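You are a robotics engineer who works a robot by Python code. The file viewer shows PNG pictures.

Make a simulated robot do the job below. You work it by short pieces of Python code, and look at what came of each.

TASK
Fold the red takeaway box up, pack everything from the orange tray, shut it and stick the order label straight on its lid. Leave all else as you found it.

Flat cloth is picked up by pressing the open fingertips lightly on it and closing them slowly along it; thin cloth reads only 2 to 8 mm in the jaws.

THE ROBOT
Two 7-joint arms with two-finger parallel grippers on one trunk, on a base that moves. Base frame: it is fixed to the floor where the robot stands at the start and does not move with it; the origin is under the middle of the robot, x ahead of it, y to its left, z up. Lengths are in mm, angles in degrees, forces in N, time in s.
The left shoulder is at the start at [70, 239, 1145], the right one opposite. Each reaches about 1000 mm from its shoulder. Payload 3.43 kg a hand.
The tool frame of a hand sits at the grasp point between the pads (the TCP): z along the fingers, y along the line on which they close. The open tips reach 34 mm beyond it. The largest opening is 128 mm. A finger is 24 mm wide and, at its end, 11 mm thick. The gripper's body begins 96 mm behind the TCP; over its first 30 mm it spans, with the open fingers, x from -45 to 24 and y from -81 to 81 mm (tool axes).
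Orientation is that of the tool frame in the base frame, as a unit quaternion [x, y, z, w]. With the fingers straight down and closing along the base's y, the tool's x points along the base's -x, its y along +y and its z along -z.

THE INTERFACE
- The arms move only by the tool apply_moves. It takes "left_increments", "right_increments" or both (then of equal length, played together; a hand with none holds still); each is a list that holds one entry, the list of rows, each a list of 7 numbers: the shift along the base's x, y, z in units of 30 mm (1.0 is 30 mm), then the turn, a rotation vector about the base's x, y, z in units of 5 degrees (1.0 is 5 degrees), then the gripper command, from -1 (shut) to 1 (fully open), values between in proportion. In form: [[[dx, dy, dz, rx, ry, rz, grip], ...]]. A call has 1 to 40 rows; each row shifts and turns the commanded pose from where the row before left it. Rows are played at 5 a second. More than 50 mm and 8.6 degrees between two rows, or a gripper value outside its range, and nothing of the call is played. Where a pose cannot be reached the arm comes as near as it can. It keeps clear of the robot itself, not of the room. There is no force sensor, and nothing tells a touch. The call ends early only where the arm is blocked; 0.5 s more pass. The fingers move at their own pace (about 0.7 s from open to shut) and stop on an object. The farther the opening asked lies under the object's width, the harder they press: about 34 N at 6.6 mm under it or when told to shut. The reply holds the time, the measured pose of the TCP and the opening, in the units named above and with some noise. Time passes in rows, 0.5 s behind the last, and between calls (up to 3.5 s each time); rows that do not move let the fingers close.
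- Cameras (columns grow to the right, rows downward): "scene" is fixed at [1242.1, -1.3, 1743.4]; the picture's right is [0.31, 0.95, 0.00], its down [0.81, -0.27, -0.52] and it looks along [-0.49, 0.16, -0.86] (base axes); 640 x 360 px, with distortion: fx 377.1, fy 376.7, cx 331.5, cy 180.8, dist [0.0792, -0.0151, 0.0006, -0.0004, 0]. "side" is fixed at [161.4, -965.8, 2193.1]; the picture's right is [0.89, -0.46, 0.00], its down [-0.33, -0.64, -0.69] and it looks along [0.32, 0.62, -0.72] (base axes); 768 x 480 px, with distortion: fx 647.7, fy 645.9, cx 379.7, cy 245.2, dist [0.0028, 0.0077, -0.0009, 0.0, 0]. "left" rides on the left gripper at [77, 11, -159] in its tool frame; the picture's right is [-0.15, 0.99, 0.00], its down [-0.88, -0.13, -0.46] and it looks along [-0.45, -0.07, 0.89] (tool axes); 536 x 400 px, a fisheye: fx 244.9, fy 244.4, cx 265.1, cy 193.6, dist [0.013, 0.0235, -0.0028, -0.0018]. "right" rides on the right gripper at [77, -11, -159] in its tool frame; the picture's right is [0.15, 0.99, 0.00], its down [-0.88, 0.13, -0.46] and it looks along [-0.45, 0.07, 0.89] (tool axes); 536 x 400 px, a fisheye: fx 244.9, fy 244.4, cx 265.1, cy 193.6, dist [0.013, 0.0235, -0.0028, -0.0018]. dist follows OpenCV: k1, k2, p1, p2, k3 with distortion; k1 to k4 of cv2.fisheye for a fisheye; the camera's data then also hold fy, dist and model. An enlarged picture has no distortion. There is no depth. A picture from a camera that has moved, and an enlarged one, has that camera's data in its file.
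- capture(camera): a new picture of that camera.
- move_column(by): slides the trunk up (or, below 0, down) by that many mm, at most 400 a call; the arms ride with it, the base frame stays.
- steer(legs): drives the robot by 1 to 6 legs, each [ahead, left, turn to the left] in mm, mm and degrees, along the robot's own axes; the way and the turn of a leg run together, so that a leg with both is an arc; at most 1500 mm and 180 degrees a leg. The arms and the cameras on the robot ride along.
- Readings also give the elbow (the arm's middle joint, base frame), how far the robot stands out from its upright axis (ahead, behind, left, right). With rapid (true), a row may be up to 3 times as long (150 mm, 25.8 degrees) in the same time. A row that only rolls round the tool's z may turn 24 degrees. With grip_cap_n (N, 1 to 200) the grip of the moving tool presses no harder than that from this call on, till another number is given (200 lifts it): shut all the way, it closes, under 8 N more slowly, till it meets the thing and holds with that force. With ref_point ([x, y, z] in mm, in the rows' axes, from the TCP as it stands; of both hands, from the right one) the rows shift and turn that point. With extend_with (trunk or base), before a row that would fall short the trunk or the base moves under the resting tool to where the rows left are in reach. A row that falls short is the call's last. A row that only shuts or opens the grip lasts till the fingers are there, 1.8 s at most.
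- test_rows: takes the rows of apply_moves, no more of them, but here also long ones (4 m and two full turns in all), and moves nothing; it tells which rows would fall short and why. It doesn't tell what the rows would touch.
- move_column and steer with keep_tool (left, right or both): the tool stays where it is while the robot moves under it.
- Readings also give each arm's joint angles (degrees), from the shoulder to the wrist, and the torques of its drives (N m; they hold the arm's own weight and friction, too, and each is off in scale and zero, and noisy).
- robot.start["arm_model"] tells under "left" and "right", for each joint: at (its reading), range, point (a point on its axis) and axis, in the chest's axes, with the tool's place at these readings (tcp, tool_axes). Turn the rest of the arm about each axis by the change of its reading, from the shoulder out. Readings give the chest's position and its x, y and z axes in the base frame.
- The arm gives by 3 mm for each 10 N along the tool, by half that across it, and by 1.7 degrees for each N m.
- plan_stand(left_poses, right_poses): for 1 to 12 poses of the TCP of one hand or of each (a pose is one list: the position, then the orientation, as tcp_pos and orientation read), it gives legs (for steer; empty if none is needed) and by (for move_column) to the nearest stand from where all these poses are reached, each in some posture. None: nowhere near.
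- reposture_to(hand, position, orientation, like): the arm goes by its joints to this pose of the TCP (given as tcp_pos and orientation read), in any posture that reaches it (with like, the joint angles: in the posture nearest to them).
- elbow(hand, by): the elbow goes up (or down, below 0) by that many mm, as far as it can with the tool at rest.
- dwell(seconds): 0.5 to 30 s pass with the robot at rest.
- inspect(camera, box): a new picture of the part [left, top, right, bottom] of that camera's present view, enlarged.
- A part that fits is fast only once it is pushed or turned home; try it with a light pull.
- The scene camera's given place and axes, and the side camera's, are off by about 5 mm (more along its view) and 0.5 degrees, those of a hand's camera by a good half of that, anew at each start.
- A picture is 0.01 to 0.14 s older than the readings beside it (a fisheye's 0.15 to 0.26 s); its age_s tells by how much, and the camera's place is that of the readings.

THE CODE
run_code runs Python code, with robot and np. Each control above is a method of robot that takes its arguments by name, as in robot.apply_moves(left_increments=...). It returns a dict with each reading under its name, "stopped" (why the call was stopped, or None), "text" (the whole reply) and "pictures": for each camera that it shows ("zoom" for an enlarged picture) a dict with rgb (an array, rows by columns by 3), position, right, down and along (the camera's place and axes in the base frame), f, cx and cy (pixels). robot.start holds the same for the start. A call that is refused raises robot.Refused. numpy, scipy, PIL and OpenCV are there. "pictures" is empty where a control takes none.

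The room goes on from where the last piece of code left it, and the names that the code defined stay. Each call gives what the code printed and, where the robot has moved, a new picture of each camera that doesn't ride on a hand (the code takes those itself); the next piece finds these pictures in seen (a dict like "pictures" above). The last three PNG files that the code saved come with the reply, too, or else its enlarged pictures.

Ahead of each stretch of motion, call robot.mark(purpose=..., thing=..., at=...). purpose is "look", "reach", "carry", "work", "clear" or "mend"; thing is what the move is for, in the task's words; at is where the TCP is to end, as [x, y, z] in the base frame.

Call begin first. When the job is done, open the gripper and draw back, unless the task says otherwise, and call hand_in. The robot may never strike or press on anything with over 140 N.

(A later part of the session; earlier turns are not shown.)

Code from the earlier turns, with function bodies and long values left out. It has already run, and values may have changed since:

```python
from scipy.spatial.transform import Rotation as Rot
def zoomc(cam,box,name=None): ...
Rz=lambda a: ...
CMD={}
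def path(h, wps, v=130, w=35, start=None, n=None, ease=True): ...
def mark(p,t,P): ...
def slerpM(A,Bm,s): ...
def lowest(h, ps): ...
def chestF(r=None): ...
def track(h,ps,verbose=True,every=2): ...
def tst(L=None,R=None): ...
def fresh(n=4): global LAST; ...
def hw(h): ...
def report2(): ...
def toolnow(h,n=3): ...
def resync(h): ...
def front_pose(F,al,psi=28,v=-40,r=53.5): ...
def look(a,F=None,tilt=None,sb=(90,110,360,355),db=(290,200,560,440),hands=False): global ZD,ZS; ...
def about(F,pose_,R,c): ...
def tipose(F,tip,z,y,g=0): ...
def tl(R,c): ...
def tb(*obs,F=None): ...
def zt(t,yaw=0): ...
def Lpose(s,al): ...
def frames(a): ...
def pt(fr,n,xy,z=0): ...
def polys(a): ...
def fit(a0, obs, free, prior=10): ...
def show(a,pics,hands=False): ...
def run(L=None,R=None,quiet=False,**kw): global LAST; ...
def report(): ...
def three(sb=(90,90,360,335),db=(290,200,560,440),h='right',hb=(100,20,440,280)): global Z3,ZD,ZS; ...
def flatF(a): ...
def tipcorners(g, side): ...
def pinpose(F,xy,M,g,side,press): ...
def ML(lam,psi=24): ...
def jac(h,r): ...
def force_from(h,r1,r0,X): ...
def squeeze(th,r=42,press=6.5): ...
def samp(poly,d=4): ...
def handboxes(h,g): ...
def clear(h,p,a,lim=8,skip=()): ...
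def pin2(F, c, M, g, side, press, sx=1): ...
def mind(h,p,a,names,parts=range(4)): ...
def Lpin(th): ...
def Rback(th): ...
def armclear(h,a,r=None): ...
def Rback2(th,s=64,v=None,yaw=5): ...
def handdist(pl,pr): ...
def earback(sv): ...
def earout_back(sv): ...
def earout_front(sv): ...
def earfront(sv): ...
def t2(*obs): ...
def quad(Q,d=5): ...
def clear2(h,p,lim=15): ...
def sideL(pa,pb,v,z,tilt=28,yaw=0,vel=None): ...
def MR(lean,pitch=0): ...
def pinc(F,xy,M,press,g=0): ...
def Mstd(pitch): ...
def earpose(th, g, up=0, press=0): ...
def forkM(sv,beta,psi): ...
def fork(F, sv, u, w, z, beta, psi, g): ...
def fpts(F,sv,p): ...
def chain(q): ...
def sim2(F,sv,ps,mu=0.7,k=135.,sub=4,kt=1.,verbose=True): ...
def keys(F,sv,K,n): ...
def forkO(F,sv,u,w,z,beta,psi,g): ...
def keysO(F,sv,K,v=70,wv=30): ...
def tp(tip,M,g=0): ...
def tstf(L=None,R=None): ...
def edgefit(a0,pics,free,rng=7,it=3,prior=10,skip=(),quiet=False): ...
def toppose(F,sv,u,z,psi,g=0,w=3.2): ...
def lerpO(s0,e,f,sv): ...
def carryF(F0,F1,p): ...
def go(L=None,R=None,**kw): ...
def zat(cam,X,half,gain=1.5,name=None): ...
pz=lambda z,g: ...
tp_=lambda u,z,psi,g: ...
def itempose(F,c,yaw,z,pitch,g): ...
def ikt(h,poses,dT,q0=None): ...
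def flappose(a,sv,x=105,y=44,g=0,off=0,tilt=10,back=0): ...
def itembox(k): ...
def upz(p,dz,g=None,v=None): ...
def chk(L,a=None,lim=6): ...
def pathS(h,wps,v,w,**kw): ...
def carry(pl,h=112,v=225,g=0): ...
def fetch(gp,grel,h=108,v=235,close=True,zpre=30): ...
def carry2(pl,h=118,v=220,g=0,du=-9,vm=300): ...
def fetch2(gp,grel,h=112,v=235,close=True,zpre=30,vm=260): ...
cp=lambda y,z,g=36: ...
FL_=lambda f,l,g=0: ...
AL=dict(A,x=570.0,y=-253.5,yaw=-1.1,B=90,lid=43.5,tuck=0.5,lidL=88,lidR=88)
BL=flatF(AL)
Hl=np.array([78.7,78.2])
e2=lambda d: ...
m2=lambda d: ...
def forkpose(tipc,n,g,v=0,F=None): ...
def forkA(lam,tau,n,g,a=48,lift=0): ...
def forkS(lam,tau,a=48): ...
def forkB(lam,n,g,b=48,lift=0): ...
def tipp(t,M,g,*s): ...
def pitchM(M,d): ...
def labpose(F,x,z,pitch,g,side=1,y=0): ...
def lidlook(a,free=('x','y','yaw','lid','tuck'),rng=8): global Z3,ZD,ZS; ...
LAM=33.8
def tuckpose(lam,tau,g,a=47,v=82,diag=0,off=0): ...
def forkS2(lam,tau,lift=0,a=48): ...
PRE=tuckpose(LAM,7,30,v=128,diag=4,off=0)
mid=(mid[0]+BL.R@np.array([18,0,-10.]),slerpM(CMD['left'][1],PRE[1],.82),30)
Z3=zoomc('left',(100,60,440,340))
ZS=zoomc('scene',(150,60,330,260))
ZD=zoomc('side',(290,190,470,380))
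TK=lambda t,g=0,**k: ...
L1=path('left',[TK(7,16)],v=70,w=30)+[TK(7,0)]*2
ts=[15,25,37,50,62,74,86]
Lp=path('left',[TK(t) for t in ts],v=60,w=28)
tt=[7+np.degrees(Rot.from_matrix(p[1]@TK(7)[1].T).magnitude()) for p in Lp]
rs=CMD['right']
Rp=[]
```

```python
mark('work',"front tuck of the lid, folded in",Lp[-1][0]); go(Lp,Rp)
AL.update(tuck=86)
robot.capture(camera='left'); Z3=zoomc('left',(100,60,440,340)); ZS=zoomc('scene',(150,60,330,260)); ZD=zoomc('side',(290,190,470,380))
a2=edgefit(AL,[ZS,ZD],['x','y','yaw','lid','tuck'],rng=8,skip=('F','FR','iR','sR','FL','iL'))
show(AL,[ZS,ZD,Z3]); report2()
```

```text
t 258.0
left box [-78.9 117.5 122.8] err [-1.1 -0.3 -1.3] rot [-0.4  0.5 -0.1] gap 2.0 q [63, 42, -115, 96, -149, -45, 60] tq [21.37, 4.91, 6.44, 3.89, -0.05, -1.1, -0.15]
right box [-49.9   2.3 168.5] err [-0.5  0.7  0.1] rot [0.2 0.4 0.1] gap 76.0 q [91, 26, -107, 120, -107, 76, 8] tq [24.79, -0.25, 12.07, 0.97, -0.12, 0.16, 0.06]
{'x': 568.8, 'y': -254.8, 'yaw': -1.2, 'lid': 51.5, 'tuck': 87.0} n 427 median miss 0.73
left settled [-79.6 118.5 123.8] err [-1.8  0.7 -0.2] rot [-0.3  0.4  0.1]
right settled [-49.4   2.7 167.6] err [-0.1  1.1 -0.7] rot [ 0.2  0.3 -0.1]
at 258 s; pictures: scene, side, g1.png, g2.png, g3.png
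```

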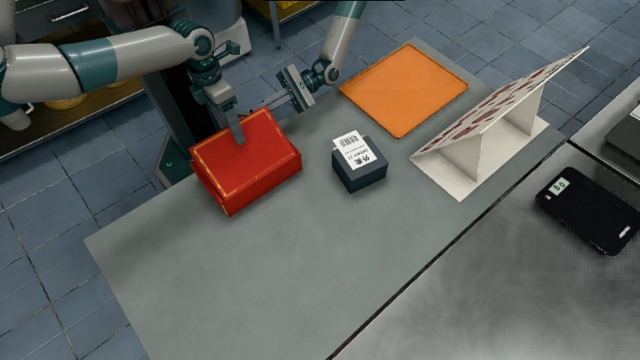

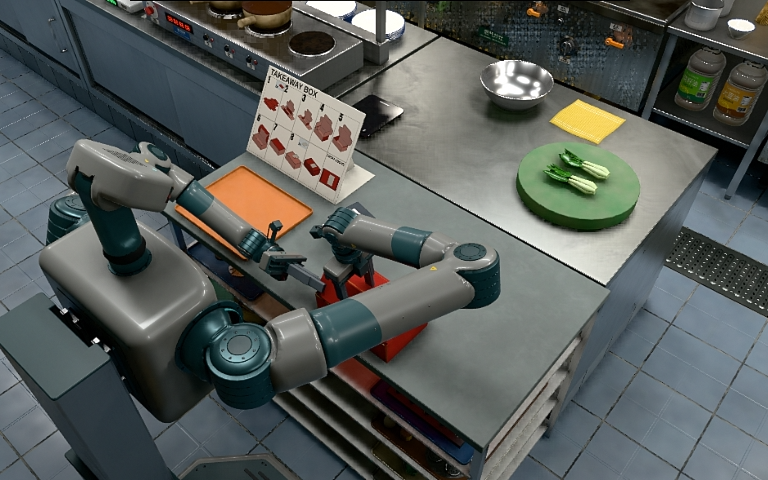

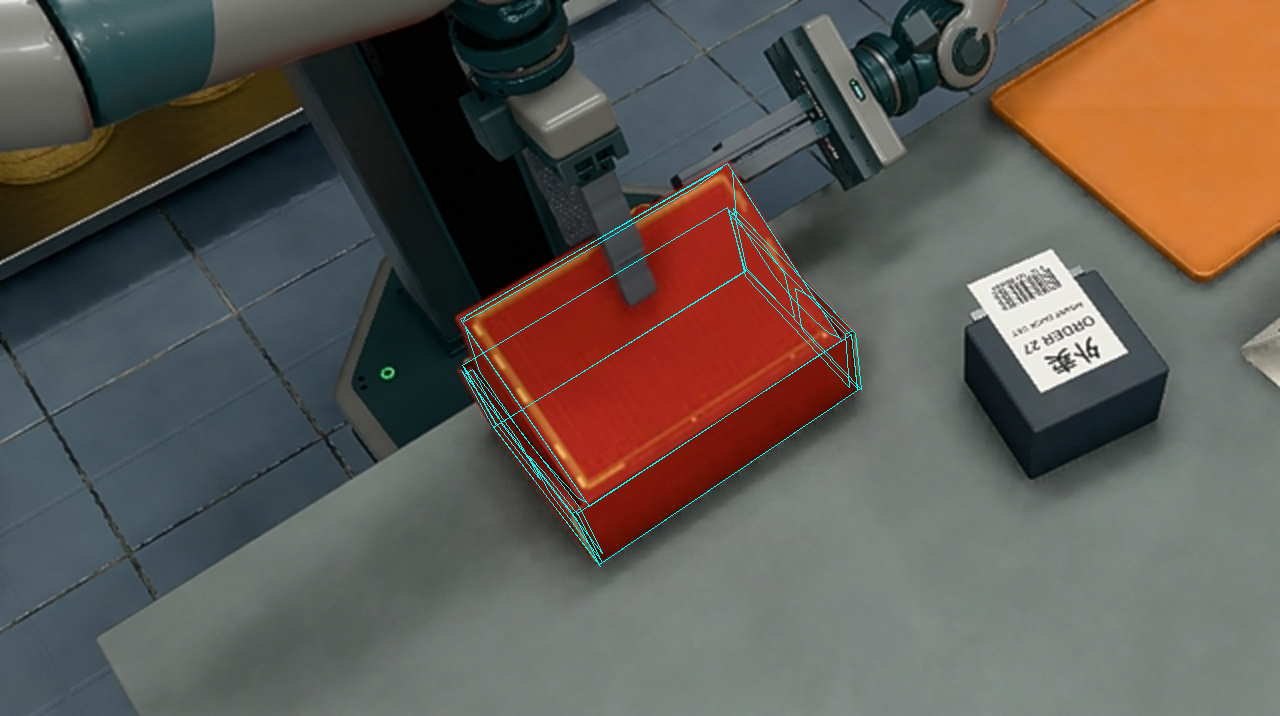

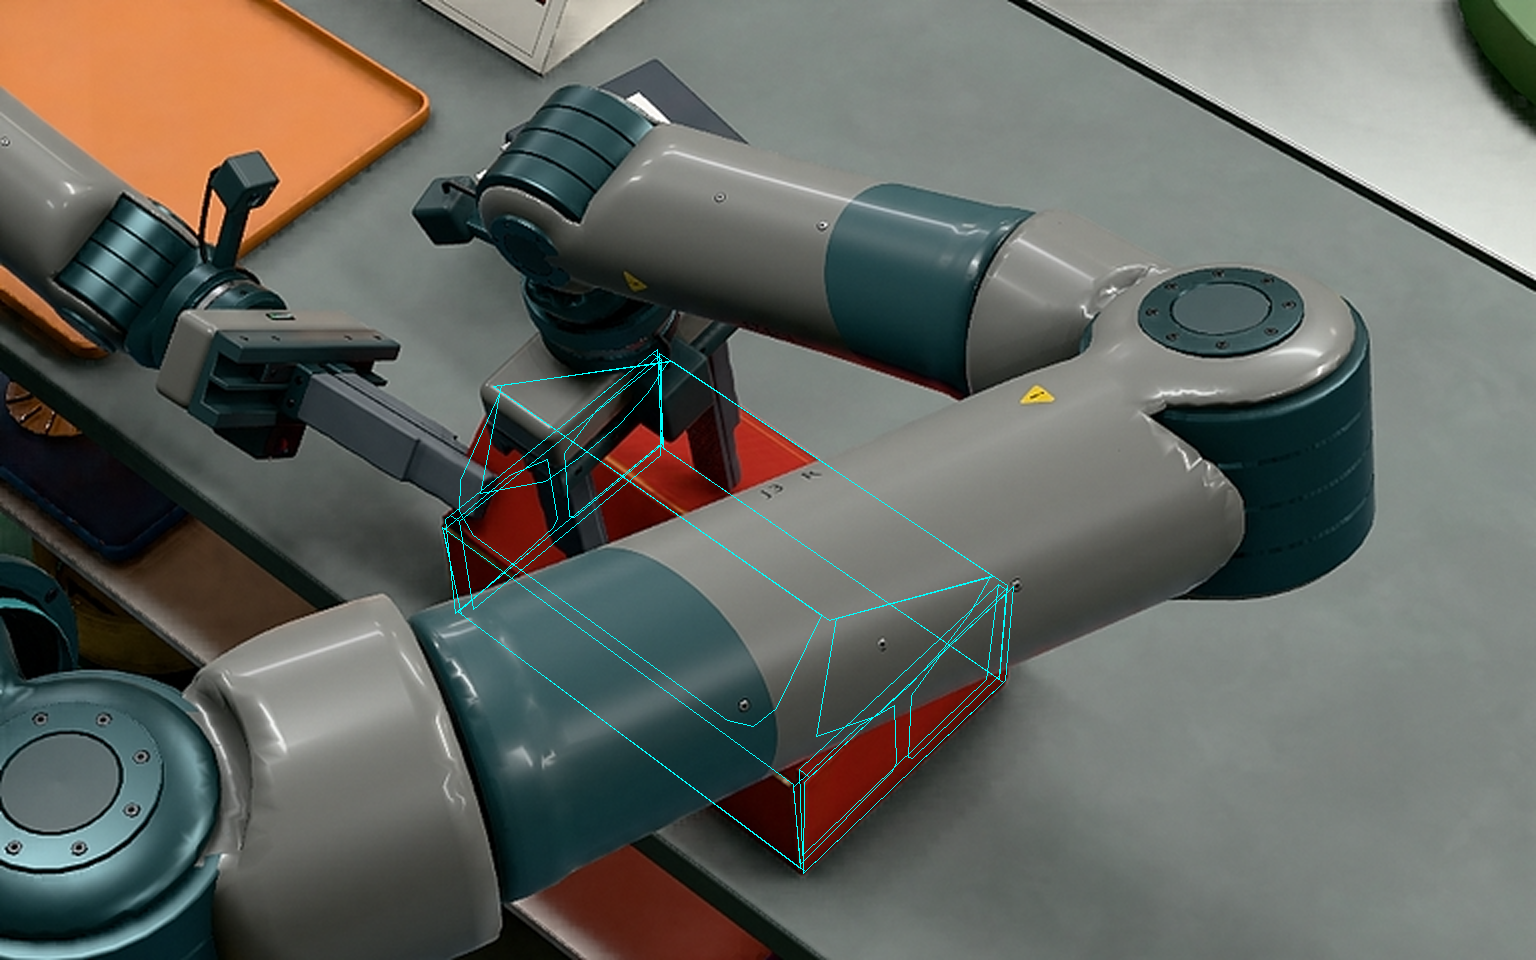

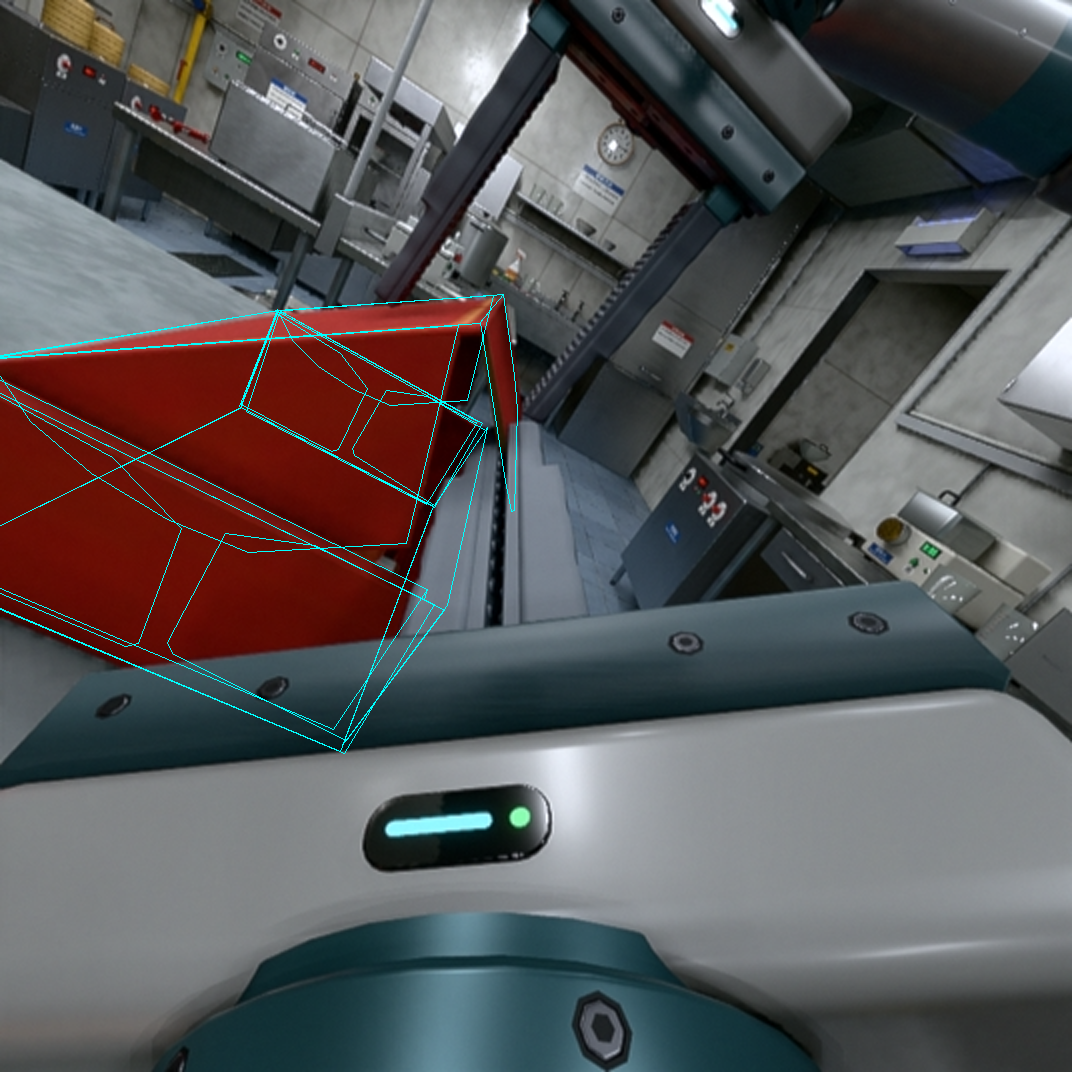

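```python
p=forkS2(LAM,86.5,0); p=(p[0],p[1],p[2]-1); print(p[2])
Rp=[p]*3
Lp=[CMD['left']]*2+[TK(86,12,off=0.8)]*2; Lp+=path('left',[TK(86,12,off=1.5,v=142)],v=90,start=Lp[-1])
mark('clear',"front tuck of the lid, handed over to the right hand",Lp[-1][0]); go(Lp,Rp)
robot.capture(camera='left'); Z3=zoomc('left',(100,60,440,340)); ZS=zoomc('scene',(150,60,330,260)); ZD=zoomc('side',(290,190,470,380))
show(AL,[ZD,Z3]); report2()
```

```text
70.84212548162424
t 260.3
left box [-80.5 178.1 123.2] err [-1.7  0.2 -2.2] rot [-0.   0.1 -0.1] gap 11.7 q [65, 48, -118, 95, -152, -51, 62] tq [22.23, 5.55, 6.29, 2.54, 0.33, -1.07, 0.19]
right box [-52.    1.4 167.2] err [-2.9 -0.2  0.8] rot [0.2 0.4 0. ] gap 71.1 q [90, 26, -107, 120, -108, 76, 9] tq [24.69, -0.88, 11.92, -0.42, -0.58, 0.29, 0.06]
left settled [-80.7 177.8 125.7] err [-1.9 -0.1  0.3] rot [0.  0.2 0. ]
right settled [-51.3   3.8 166.8] err [-2.2  2.1  0.3] rot [ 0.2  0.1 -0. ]
at 260 s; pictures: scene, side, g1.png, g2.png
```

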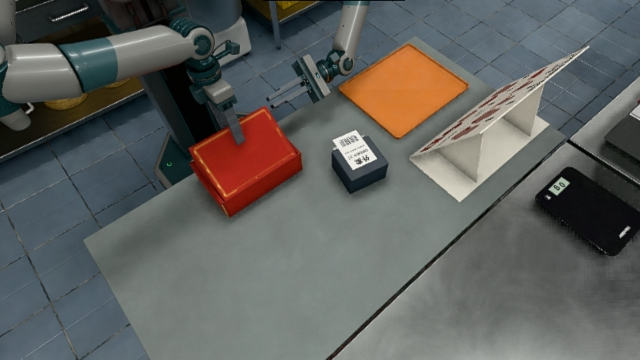

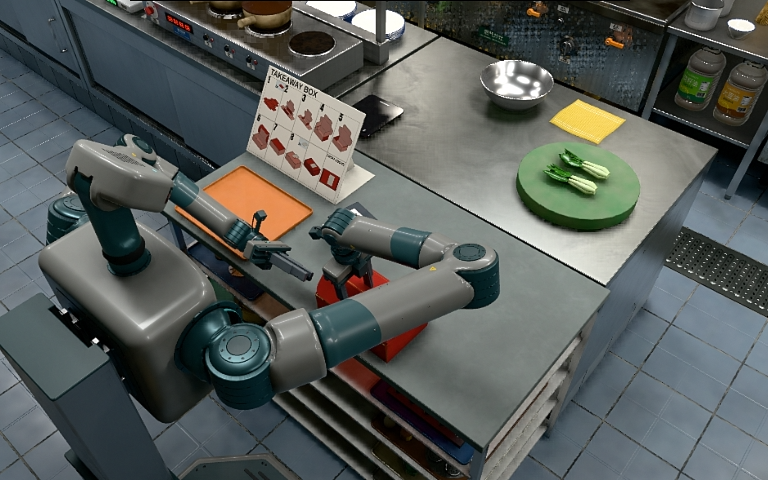

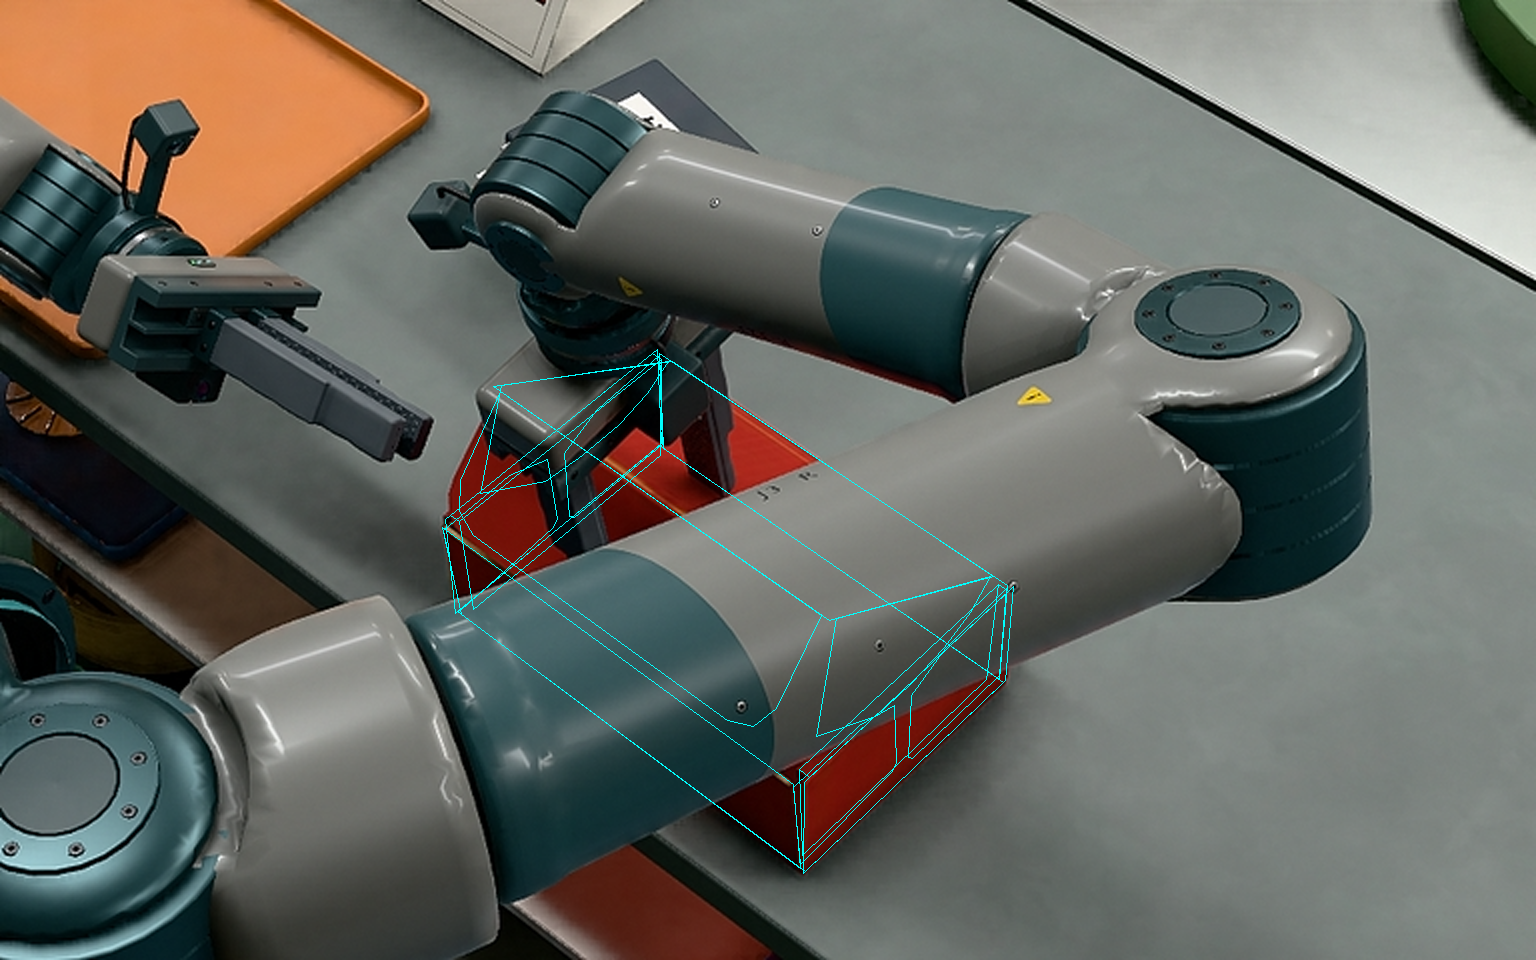

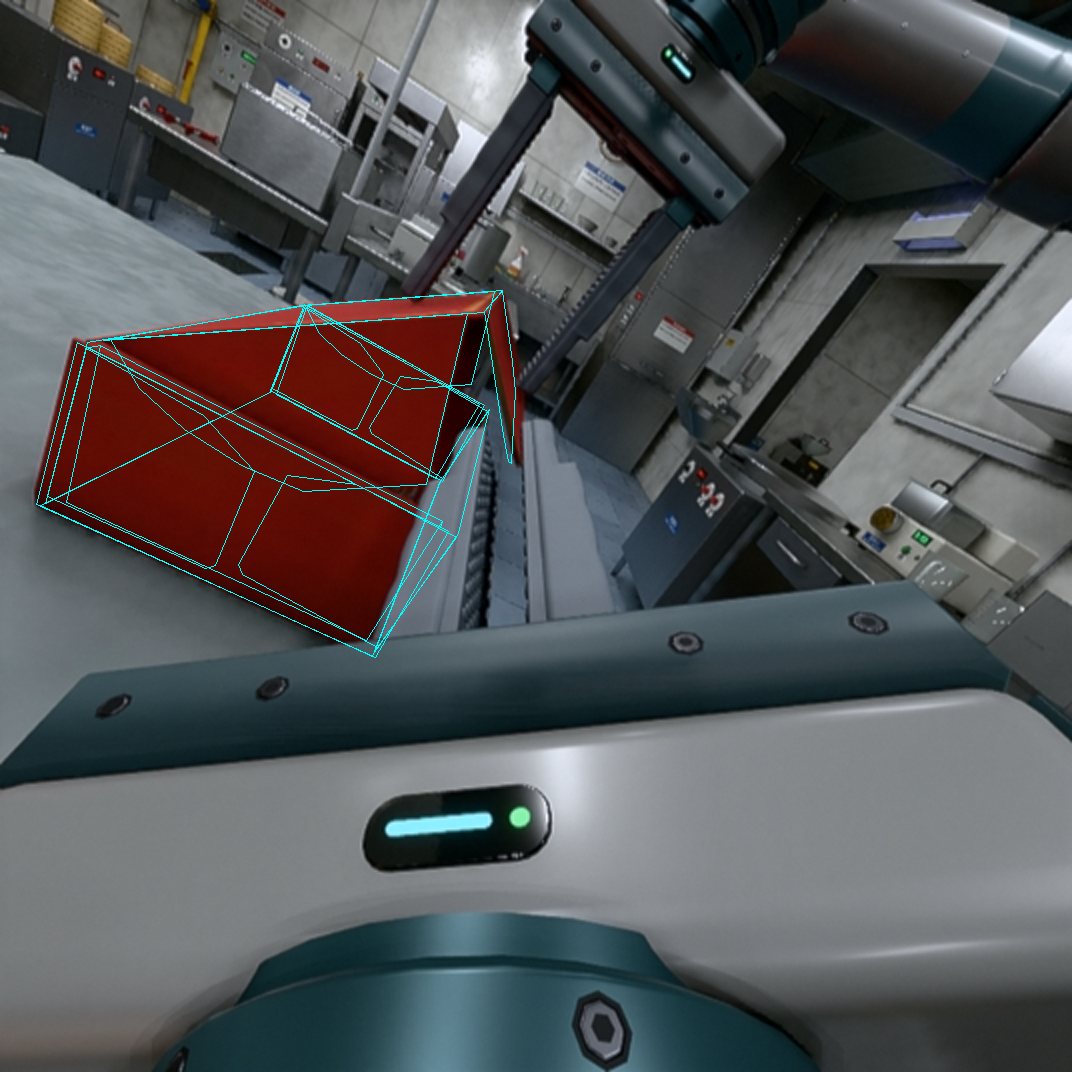

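```python
def FS(l,t): p=forkS2(l,t,0); return (p[0],p[1],p[2]-1)
Rp=path('right',[FS(33.2,93),FS(32,100),FS(30,106.5)],v=30,w=14)
mark('work',"lid of the box, its tuck aimed inside the front wall",Rp[-1][0]); go(None,Rp)
AL.update(tuck=104,lid=60)
robot.capture(camera='left'); Z3=zoomc('left',(180,110,340,270)); ZR=zoomc('right',(100,20,440,280)); ZS=zoomc('scene',(150,60,330,260)); ZD=zoomc('side',(290,190,470,380))
show(AL,[ZD,Z3,ZR]); report2()
```

```text
t 262.2
left box [-80.4 178.1 123.1] err [-1.5  0.3 -2.3] rot [-0.   0.1 -0.1] gap 11.7 q [65, 48, -118, 95, -152, -52, 62] tq [21.51, 5.45, 5.87, 2.82, 0.39, -1.04, 0.15]
right box [-54.2   2.6 153.7] err [-1.5  0.9  1.4] rot [0.1 0.3 0.1] gap 58.8 q [88, 25, -111, 128, -128, 82, 22] tq [23.65, -0.12, 10.32, 1.07, -0.53, 0.45, 0.08]
left settled [-80.6 177.8 125.6] err [-1.8 -0.   0.2] rot [-0.   0.2  0. ]
right settled [-53.3   2.1 154. ] err [-0.6  0.5  1.7] rot [0.2 0.2 0. ]
at 262 s; pictures: scene, side, g1.png, g2.png, g3.png
```

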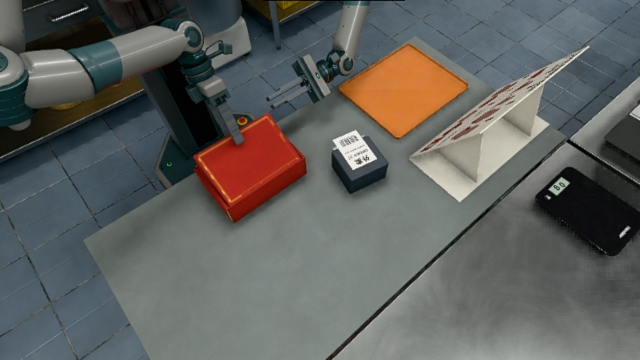

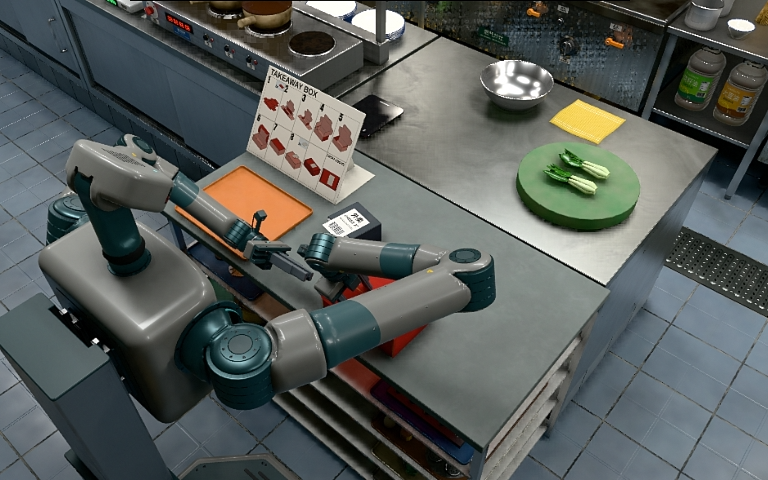

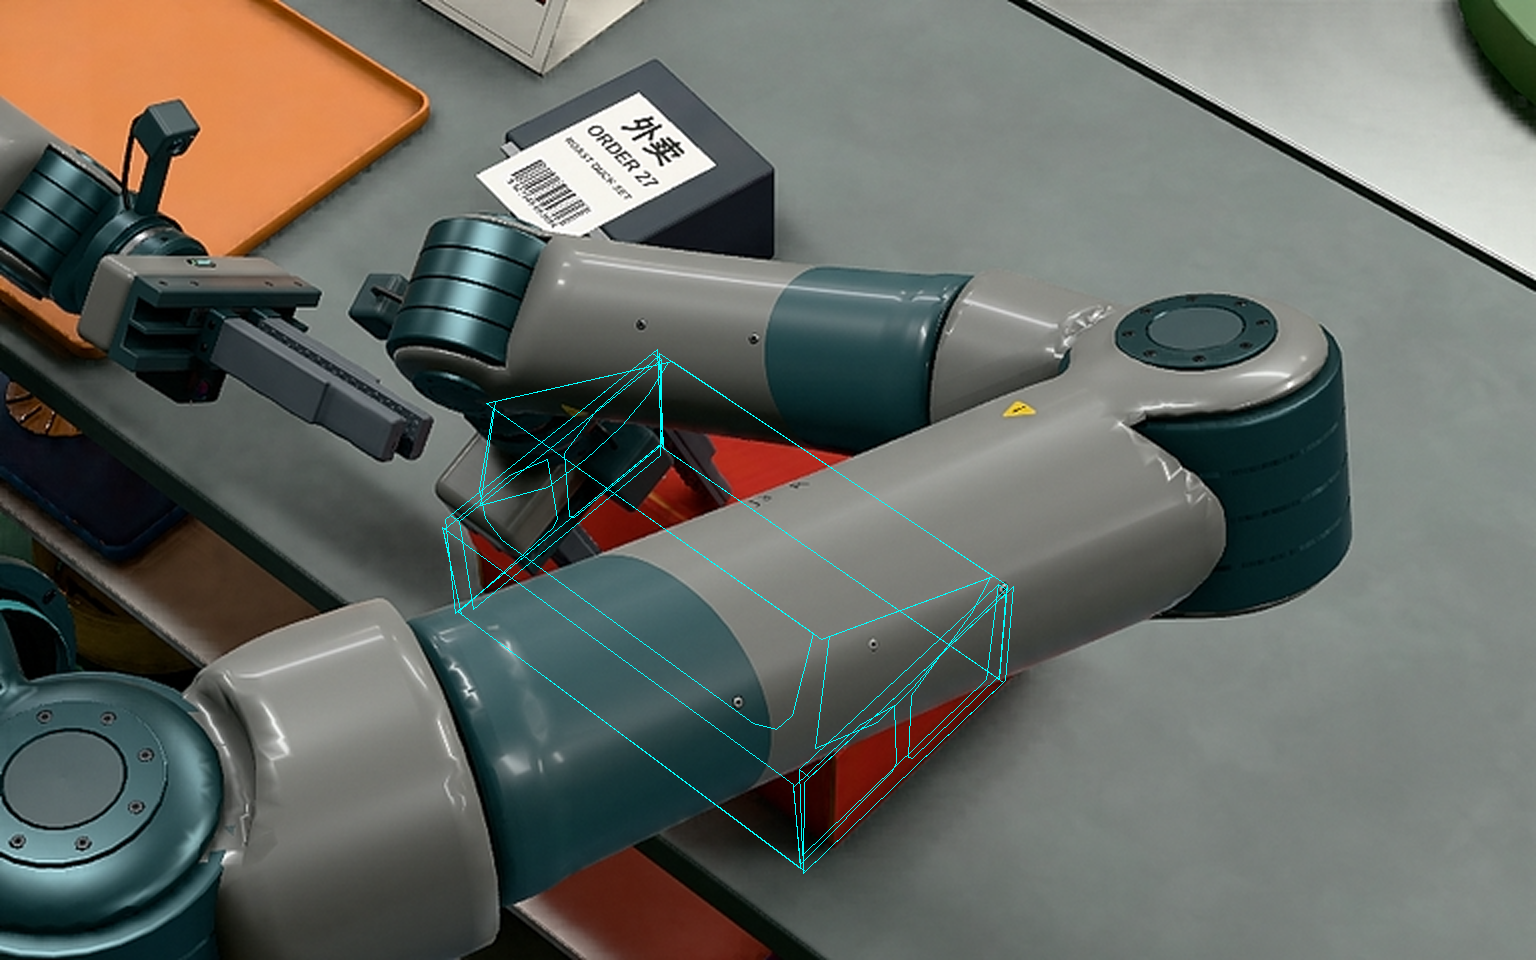

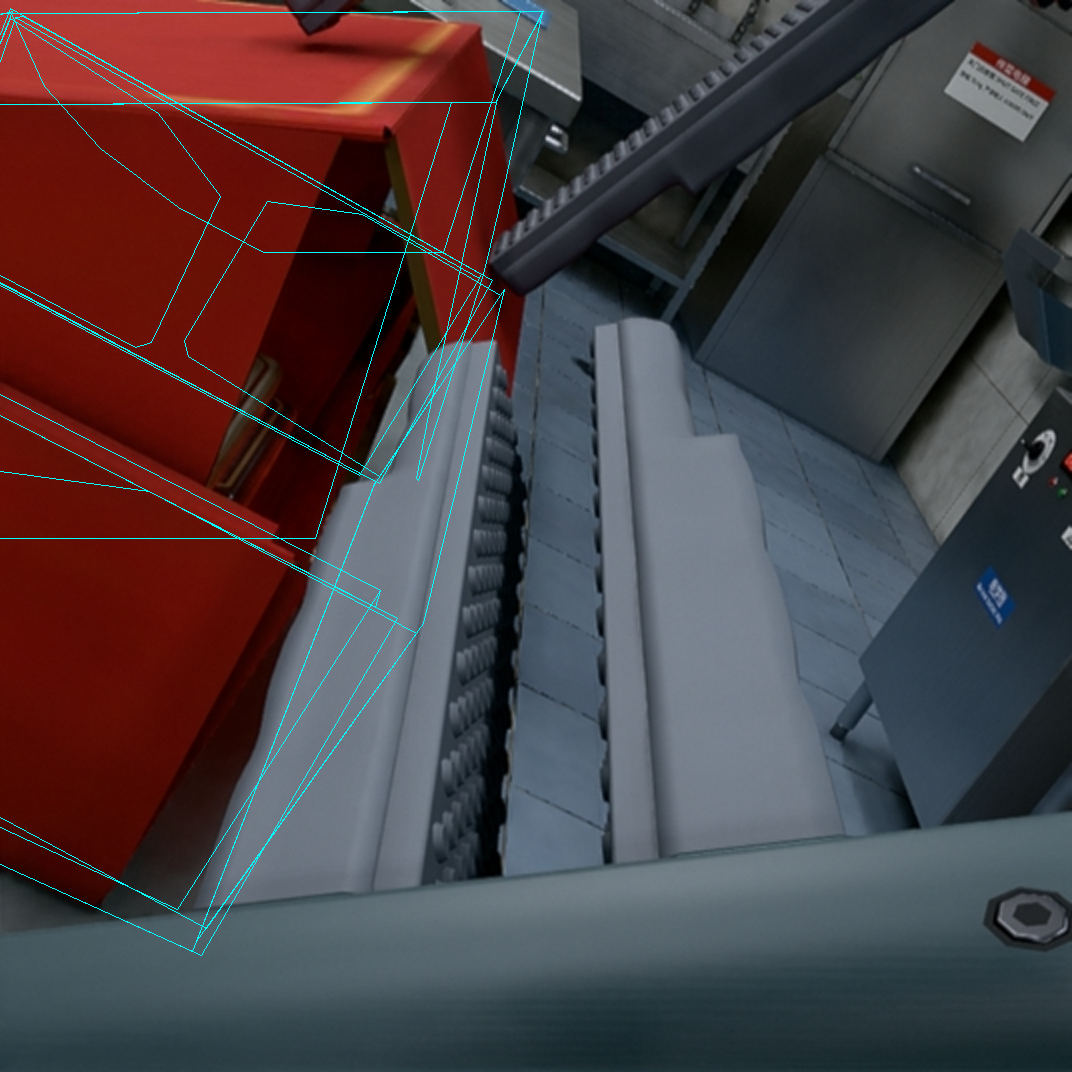

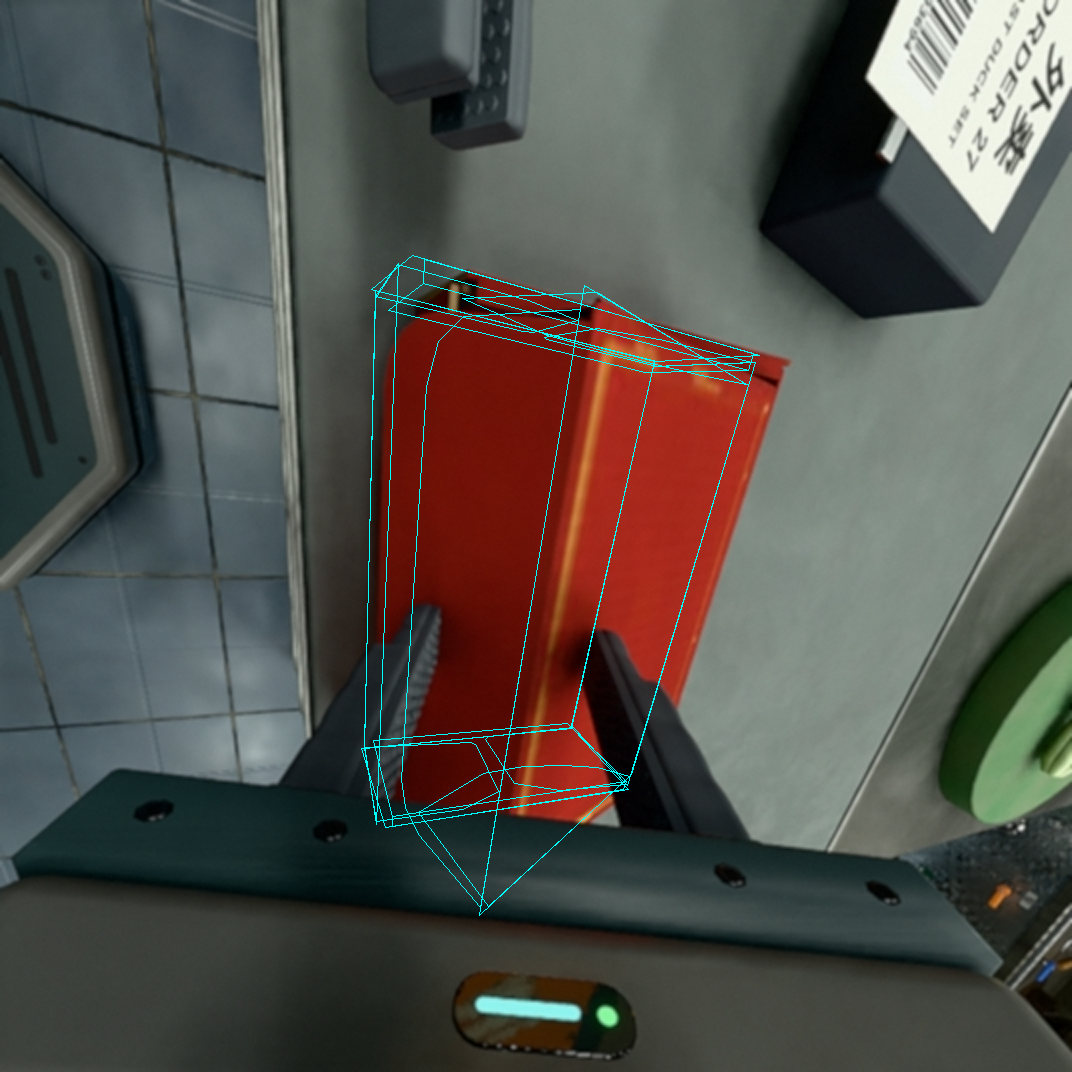

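```python
ZL=zoomc('left',(100,60,440,340))
a3=edgefit(dict(AL,x=588,tuck=72,lid=61),[ZS,ZR,ZL],['x','y','yaw','lid','tuck'],rng=12,skip=('F','FR','iR','sR','FL','iL'))
a3=edgefit(a3,[ZS,ZR,ZL],['x','y','yaw','lid','tuck'],rng=6,skip=('F','FR','iR','sR','FL','iL'))
show(a3,[ZS,ZL,ZR])
P,M,g=toolnow('right'); fr=frames(a3)
for nm,s,pan in(('A',-1,'tuck'),('B',1,'lid')):
    X=P+34*M[:,2]+s*g/2*M[:,1]; print(nm,BL.l(X),(X-fr[pan][1])@fr[pan][0])
```

```text
{'x': 590.2, 'y': -253.5, 'yaw': -0.7, 'lid': 64.6, 'tuck': 74.2} n 620 median miss 0.45
{'x': 590.3, 'y': -253.5, 'yaw': -0.7, 'lid': 64.7, 'tuck': 73.9} n 619 median miss 0.40
A [-68.2   0.6 111.2] [42.9  0.9  1.6]
B [-14.1   0.5 134.2] [126.2   0.4  -2.3]
at 262 s; pictures: g1.png, g2.png, g3.png
```

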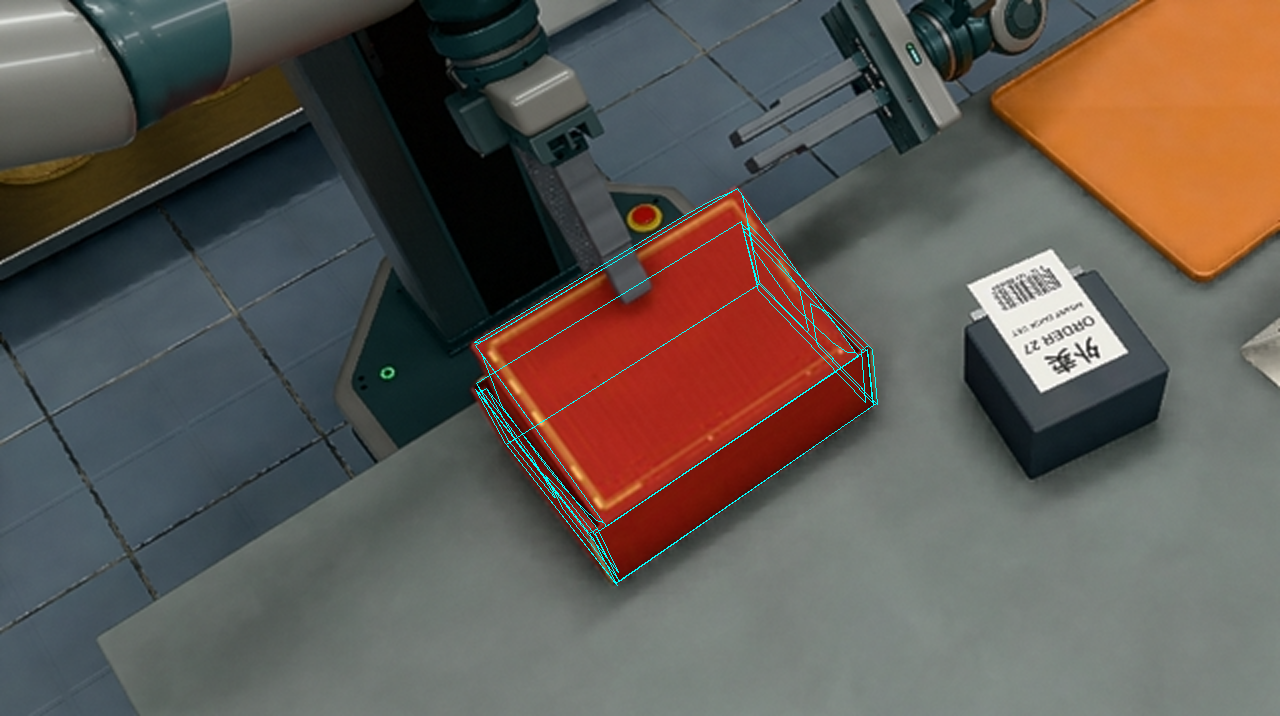

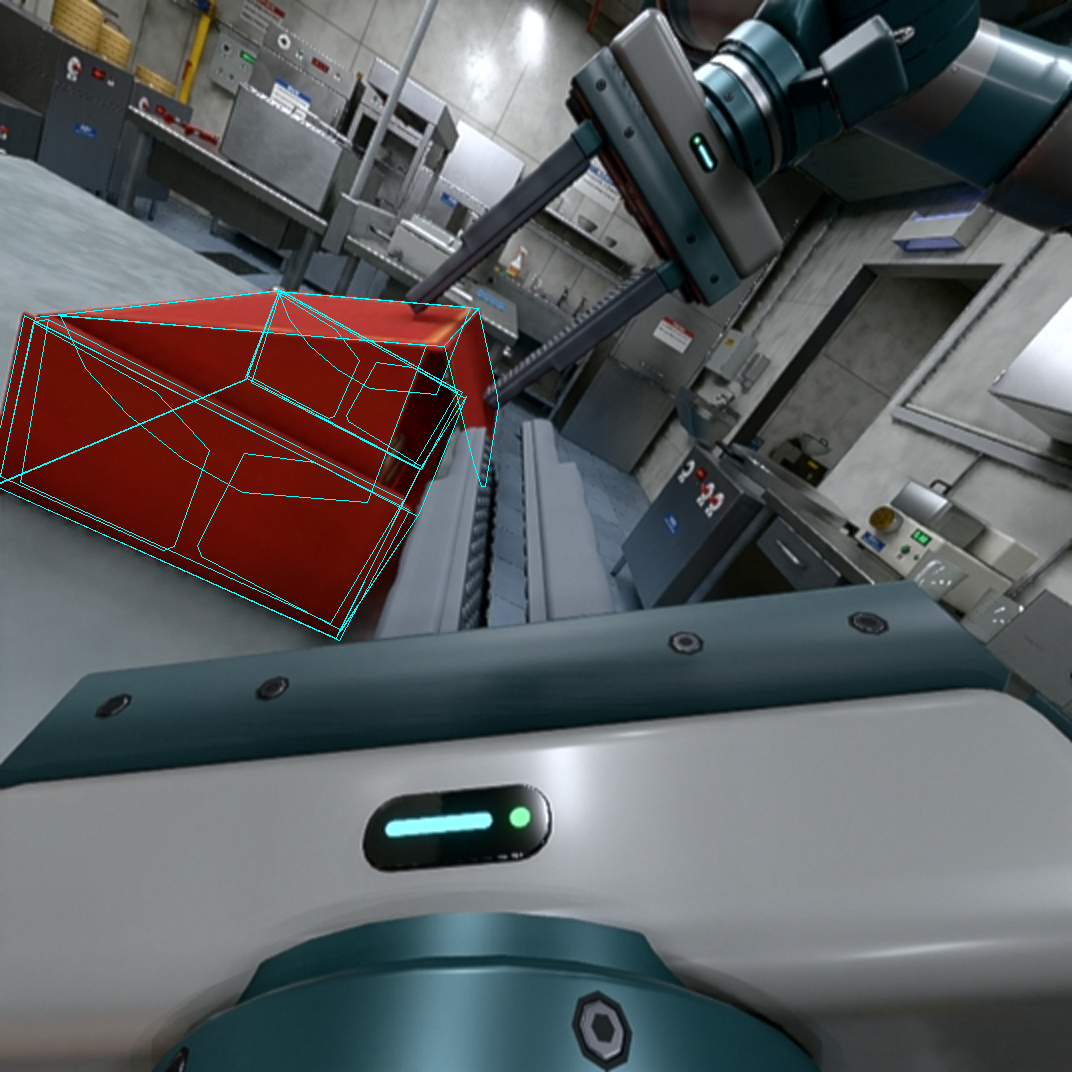

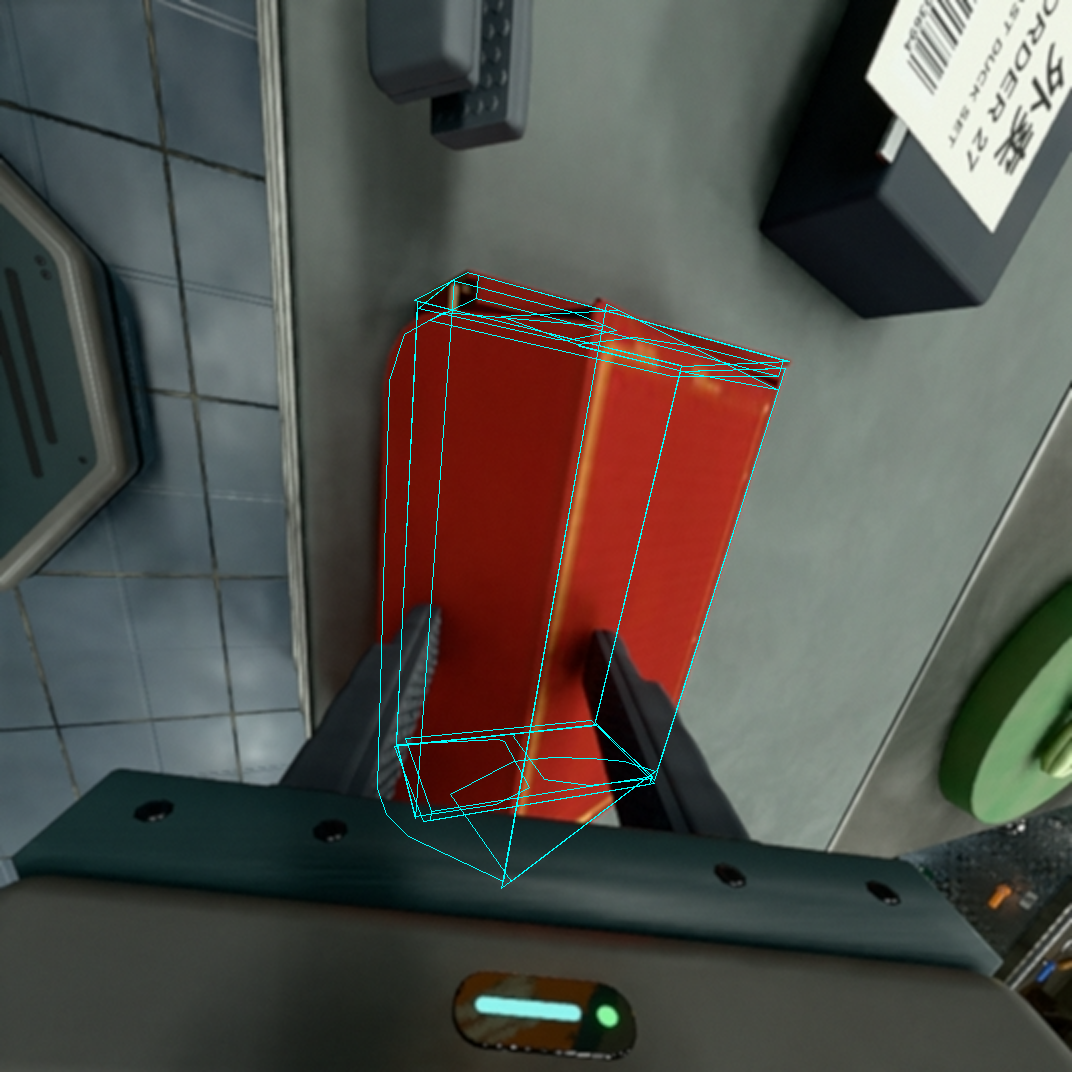

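```python
AL=dict(a3); BL=flatF(AL); vv=BL.R[:,1]; uu=BL.R[:,0]
def Mback(p): p=np.radians(p); z=np.array([0,-np.cos(p),-np.sin(p)]); x=np.array([1.,0,0]); return BL.R@np.stack([x,np.cross(z,x),z],1)
resync('left'); M0=CMD['left'][1]; Mk=Mback(52)
BS=tipp([80.1+12.8,-8,32],Mk,0)
WL=[tipp([-20,158,135],slerpM(M0,Mk,.35),8),tipp([75,120,128],slerpM(M0,Mk,.75),3),tipp([103,48,92],Mk,0),tipp([99,0,42],Mk,0),BS+(50,)]
Lp=pathS('left',WL,190,40)
for i,p in enumerate(Lp): print(i,np.round(BL.l(p[0]+34*p[1][:,2])),clear('left',p,AL,20),'|',clear2('left',p,40),handdist(p,CMD['right'])[0])
print(tstf(Lp,None)); track('left',Lp,every=3)
```

```text
0 [-89. 148. 130.]  |  134
1 [-64. 157. 133.]  |  143
2 [-40. 161. 135.]  |  145
3 [-17. 157. 135.]  |  141
4 [  8. 148. 133.]  |  132
5 [ 34. 138. 132.]  |  128
6 [ 59. 127. 130.]  |  129
7 [ 81. 115. 126.]  |  133
8 [ 97.  85. 113.]  |  127
9 [103.  51.  94.] tip+/B 19, tip-/B 14, tip+/lid 19, tip-/lid 14 |  124
10 [102.  22.  68.] tip+/B 10, tip-/B 10, fing-/B 14, tip+/lid 10, tip-/lid 10, fing-/lid 14 |  118
11 [99.  0. 42.] tip+/B 7, tip-/B 7, fing+/B 6, fing-/B 6, tip+/lid 7, tip-/lid 8, fing+/lid 6, fing-/lid 6 |  97
12 [95. -7. 33.] tip+/B 3, tip-/B 3, fing+/B 2, fing-/B 2, house/B 16, house/BL 18, tip+/lid 6, tip-/lid 12, fing+/lid 2, fing-/lid 2, house/lid 16, house/lidL 16, house/oL 16, house/sL 16, house/iL 18 |  89
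13 [93. -8. 32.] tip+/B 1, tip-/B 1, fing+/B -0, fing-/B -0, house/B 15, house/BL 17, tip+/lid 6, tip-/lid 13, fing+/lid -0, fing-/lid -0, house/lid 14, house/lidL 14, house/oL 14, house/sL 14, house/iL 16 |  86
left hand would fall short: row 10 (row 10: joint 3, 5 at its end (1 is at the shoulder); short by 19.0 mm and 5.0 degrees; another posture of the arm reaches the last pose; with extend_with the robot looks for a place from which the rows are in reach)
0 [  69.   47. -122.   95. -149.  -50.   64.] elbow [ 349.   535.9 -125.5] wrist [ 484.1  343.6 -368.6] 0 15
3 [  87.   44. -134.   97. -144.  -35.   85.] elbow [388.6 519.2 -39. ] wrist [ 536.9  338.4 -283.2] 0 13
6 [ 100.   27. -147.   90. -142.  -29.  114.] elbow [453.5 418.2  44.5] wrist [ 616.9  271.  -212.3] 2 0
9 [ 100.    8. -147.   73. -164.  -31.  164.] elbow [490.5 279.8  49.9] wrist [ 686.7  129.3 -180.8] 40 0
12 [  93.    1. -147.   65. -164.  -29.  166.] elbow [495.1 228.   -5.9] wrist [ 679.5   71.7 -242.4] 31 0
at 262 s; pictures: scene, side
```

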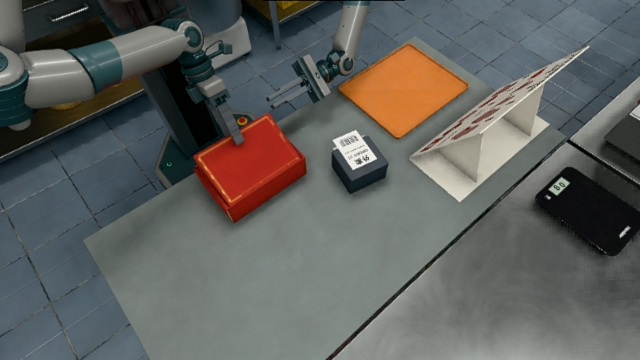

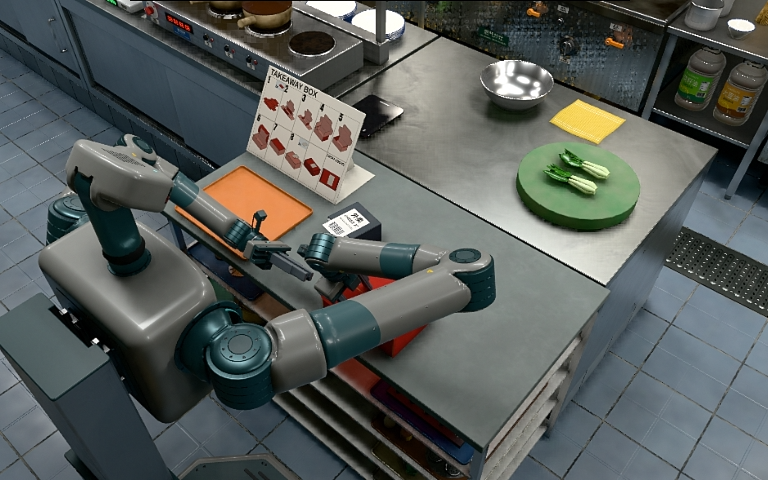

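```python
def Mback(p,lean=0,roll=0):
    p=np.radians(p); z=np.array([0,-np.cos(p),-np.sin(p)]); x=np.array([1.,0,0]); l=np.radians(lean); z,x=z*np.cos(l)+x*np.sin(l),x*np.cos(l)-z*np.sin(l)
    return BL.R@np.stack([x,np.cross(z,x),z],1)@Rz(roll)
print(np.degrees(Rot.from_matrix(Mback(0).T@M0).as_rotvec()))
for p,lean,roll in[(35,0,-45),(42,0,-45),(52,0,-45),(35,10,-45),(45,10,-45),(52,10,-45),(45,20,-45),(60,20,-45),(75,0,-45),(90,0,-45)]:
    Mk=Mback(p,lean,roll); BS=tipp([96+lean*.8,-8,38],Mk,0)
    WL=[tipp([-20,158,135],slerpM(M0,Mk,.35),8),tipp([75,120,128],slerpM(M0,Mk,.75),3),tipp([108,48,92],Mk,0),BS+(50,)]
    Lp=pathS('left',WL,190,40); print(p,lean,roll,tstf(Lp,None)[:150]); ikt('left',[('bs',BS)],[0,0,0])
```

```text
[-2.   3.3 51.9]
35 0 -45 left hand would fall short: row 13, 14 (row 13: joint 3, 7 at its end (1 is at the shoulder); short by 20.0 mm and 6.0 degrees; another posture of the
  left bs [88, 4, -147, 62, -134, -40, 172] err 88 margin 0
42 0 -45 left hand would fall short: row 13, 14 (row 13: joint 3, 7 at its end (1 is at the shoulder); short by 31.0 mm and 8.0 degrees; another posture of the
  left bs [93, 1, -147, 66, -133, -35, 172] err 143 margin 0
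52 0 -45 left hand would fall short: row 13, 14, 15 (row 13: joint 3, 7 at its end (1 is at the shoulder); short by 33.0 mm and 9.0 degrees; another posture of
  left bs [100, -5, -147, 72, -131, -30, 172] err 238 margin 0
35 10 -45 every row is in reach
  left bs [88, 8, -146, 71, -121, -26, 164] err 0 margin 1
45 10 -45 left hand would fall short: row 14 (row 14: joint 3, 7 at its end (1 is at the shoulder); short by 8.0 mm and 2.0 degrees; another posture of the arm 
  left bs [93, 5, -147, 75, -128, -18, 172] err 24 margin 0
52 10 -45 left hand would fall short: row 13, 14 (row 13: joint 3, 7 at its end (1 is at the shoulder); short by 9.0 mm and 3.0 degrees; another posture of the 
  left bs [65, 19, -88, 76, -96, 41, 98] err 0 margin 42
45 20 -45 every row is in reach
  left bs [52, 21, -72, 82, -117, 39, 105] err 0 margin 44
60 20 -45 every row is in reach
  left bs [56, 16, -74, 83, -128, 55, 113] err 0 margin 36
75 0 -45 every row is in reach
  left bs [72, 5, -91, 61, -95, 67, 99] err 0 margin 28
90 0 -45 every row is in reach
  left bs [75, -4, -95, 52, -100, 78, 102] err 0 margin 19
at 262 s; pictures: scene, side
```

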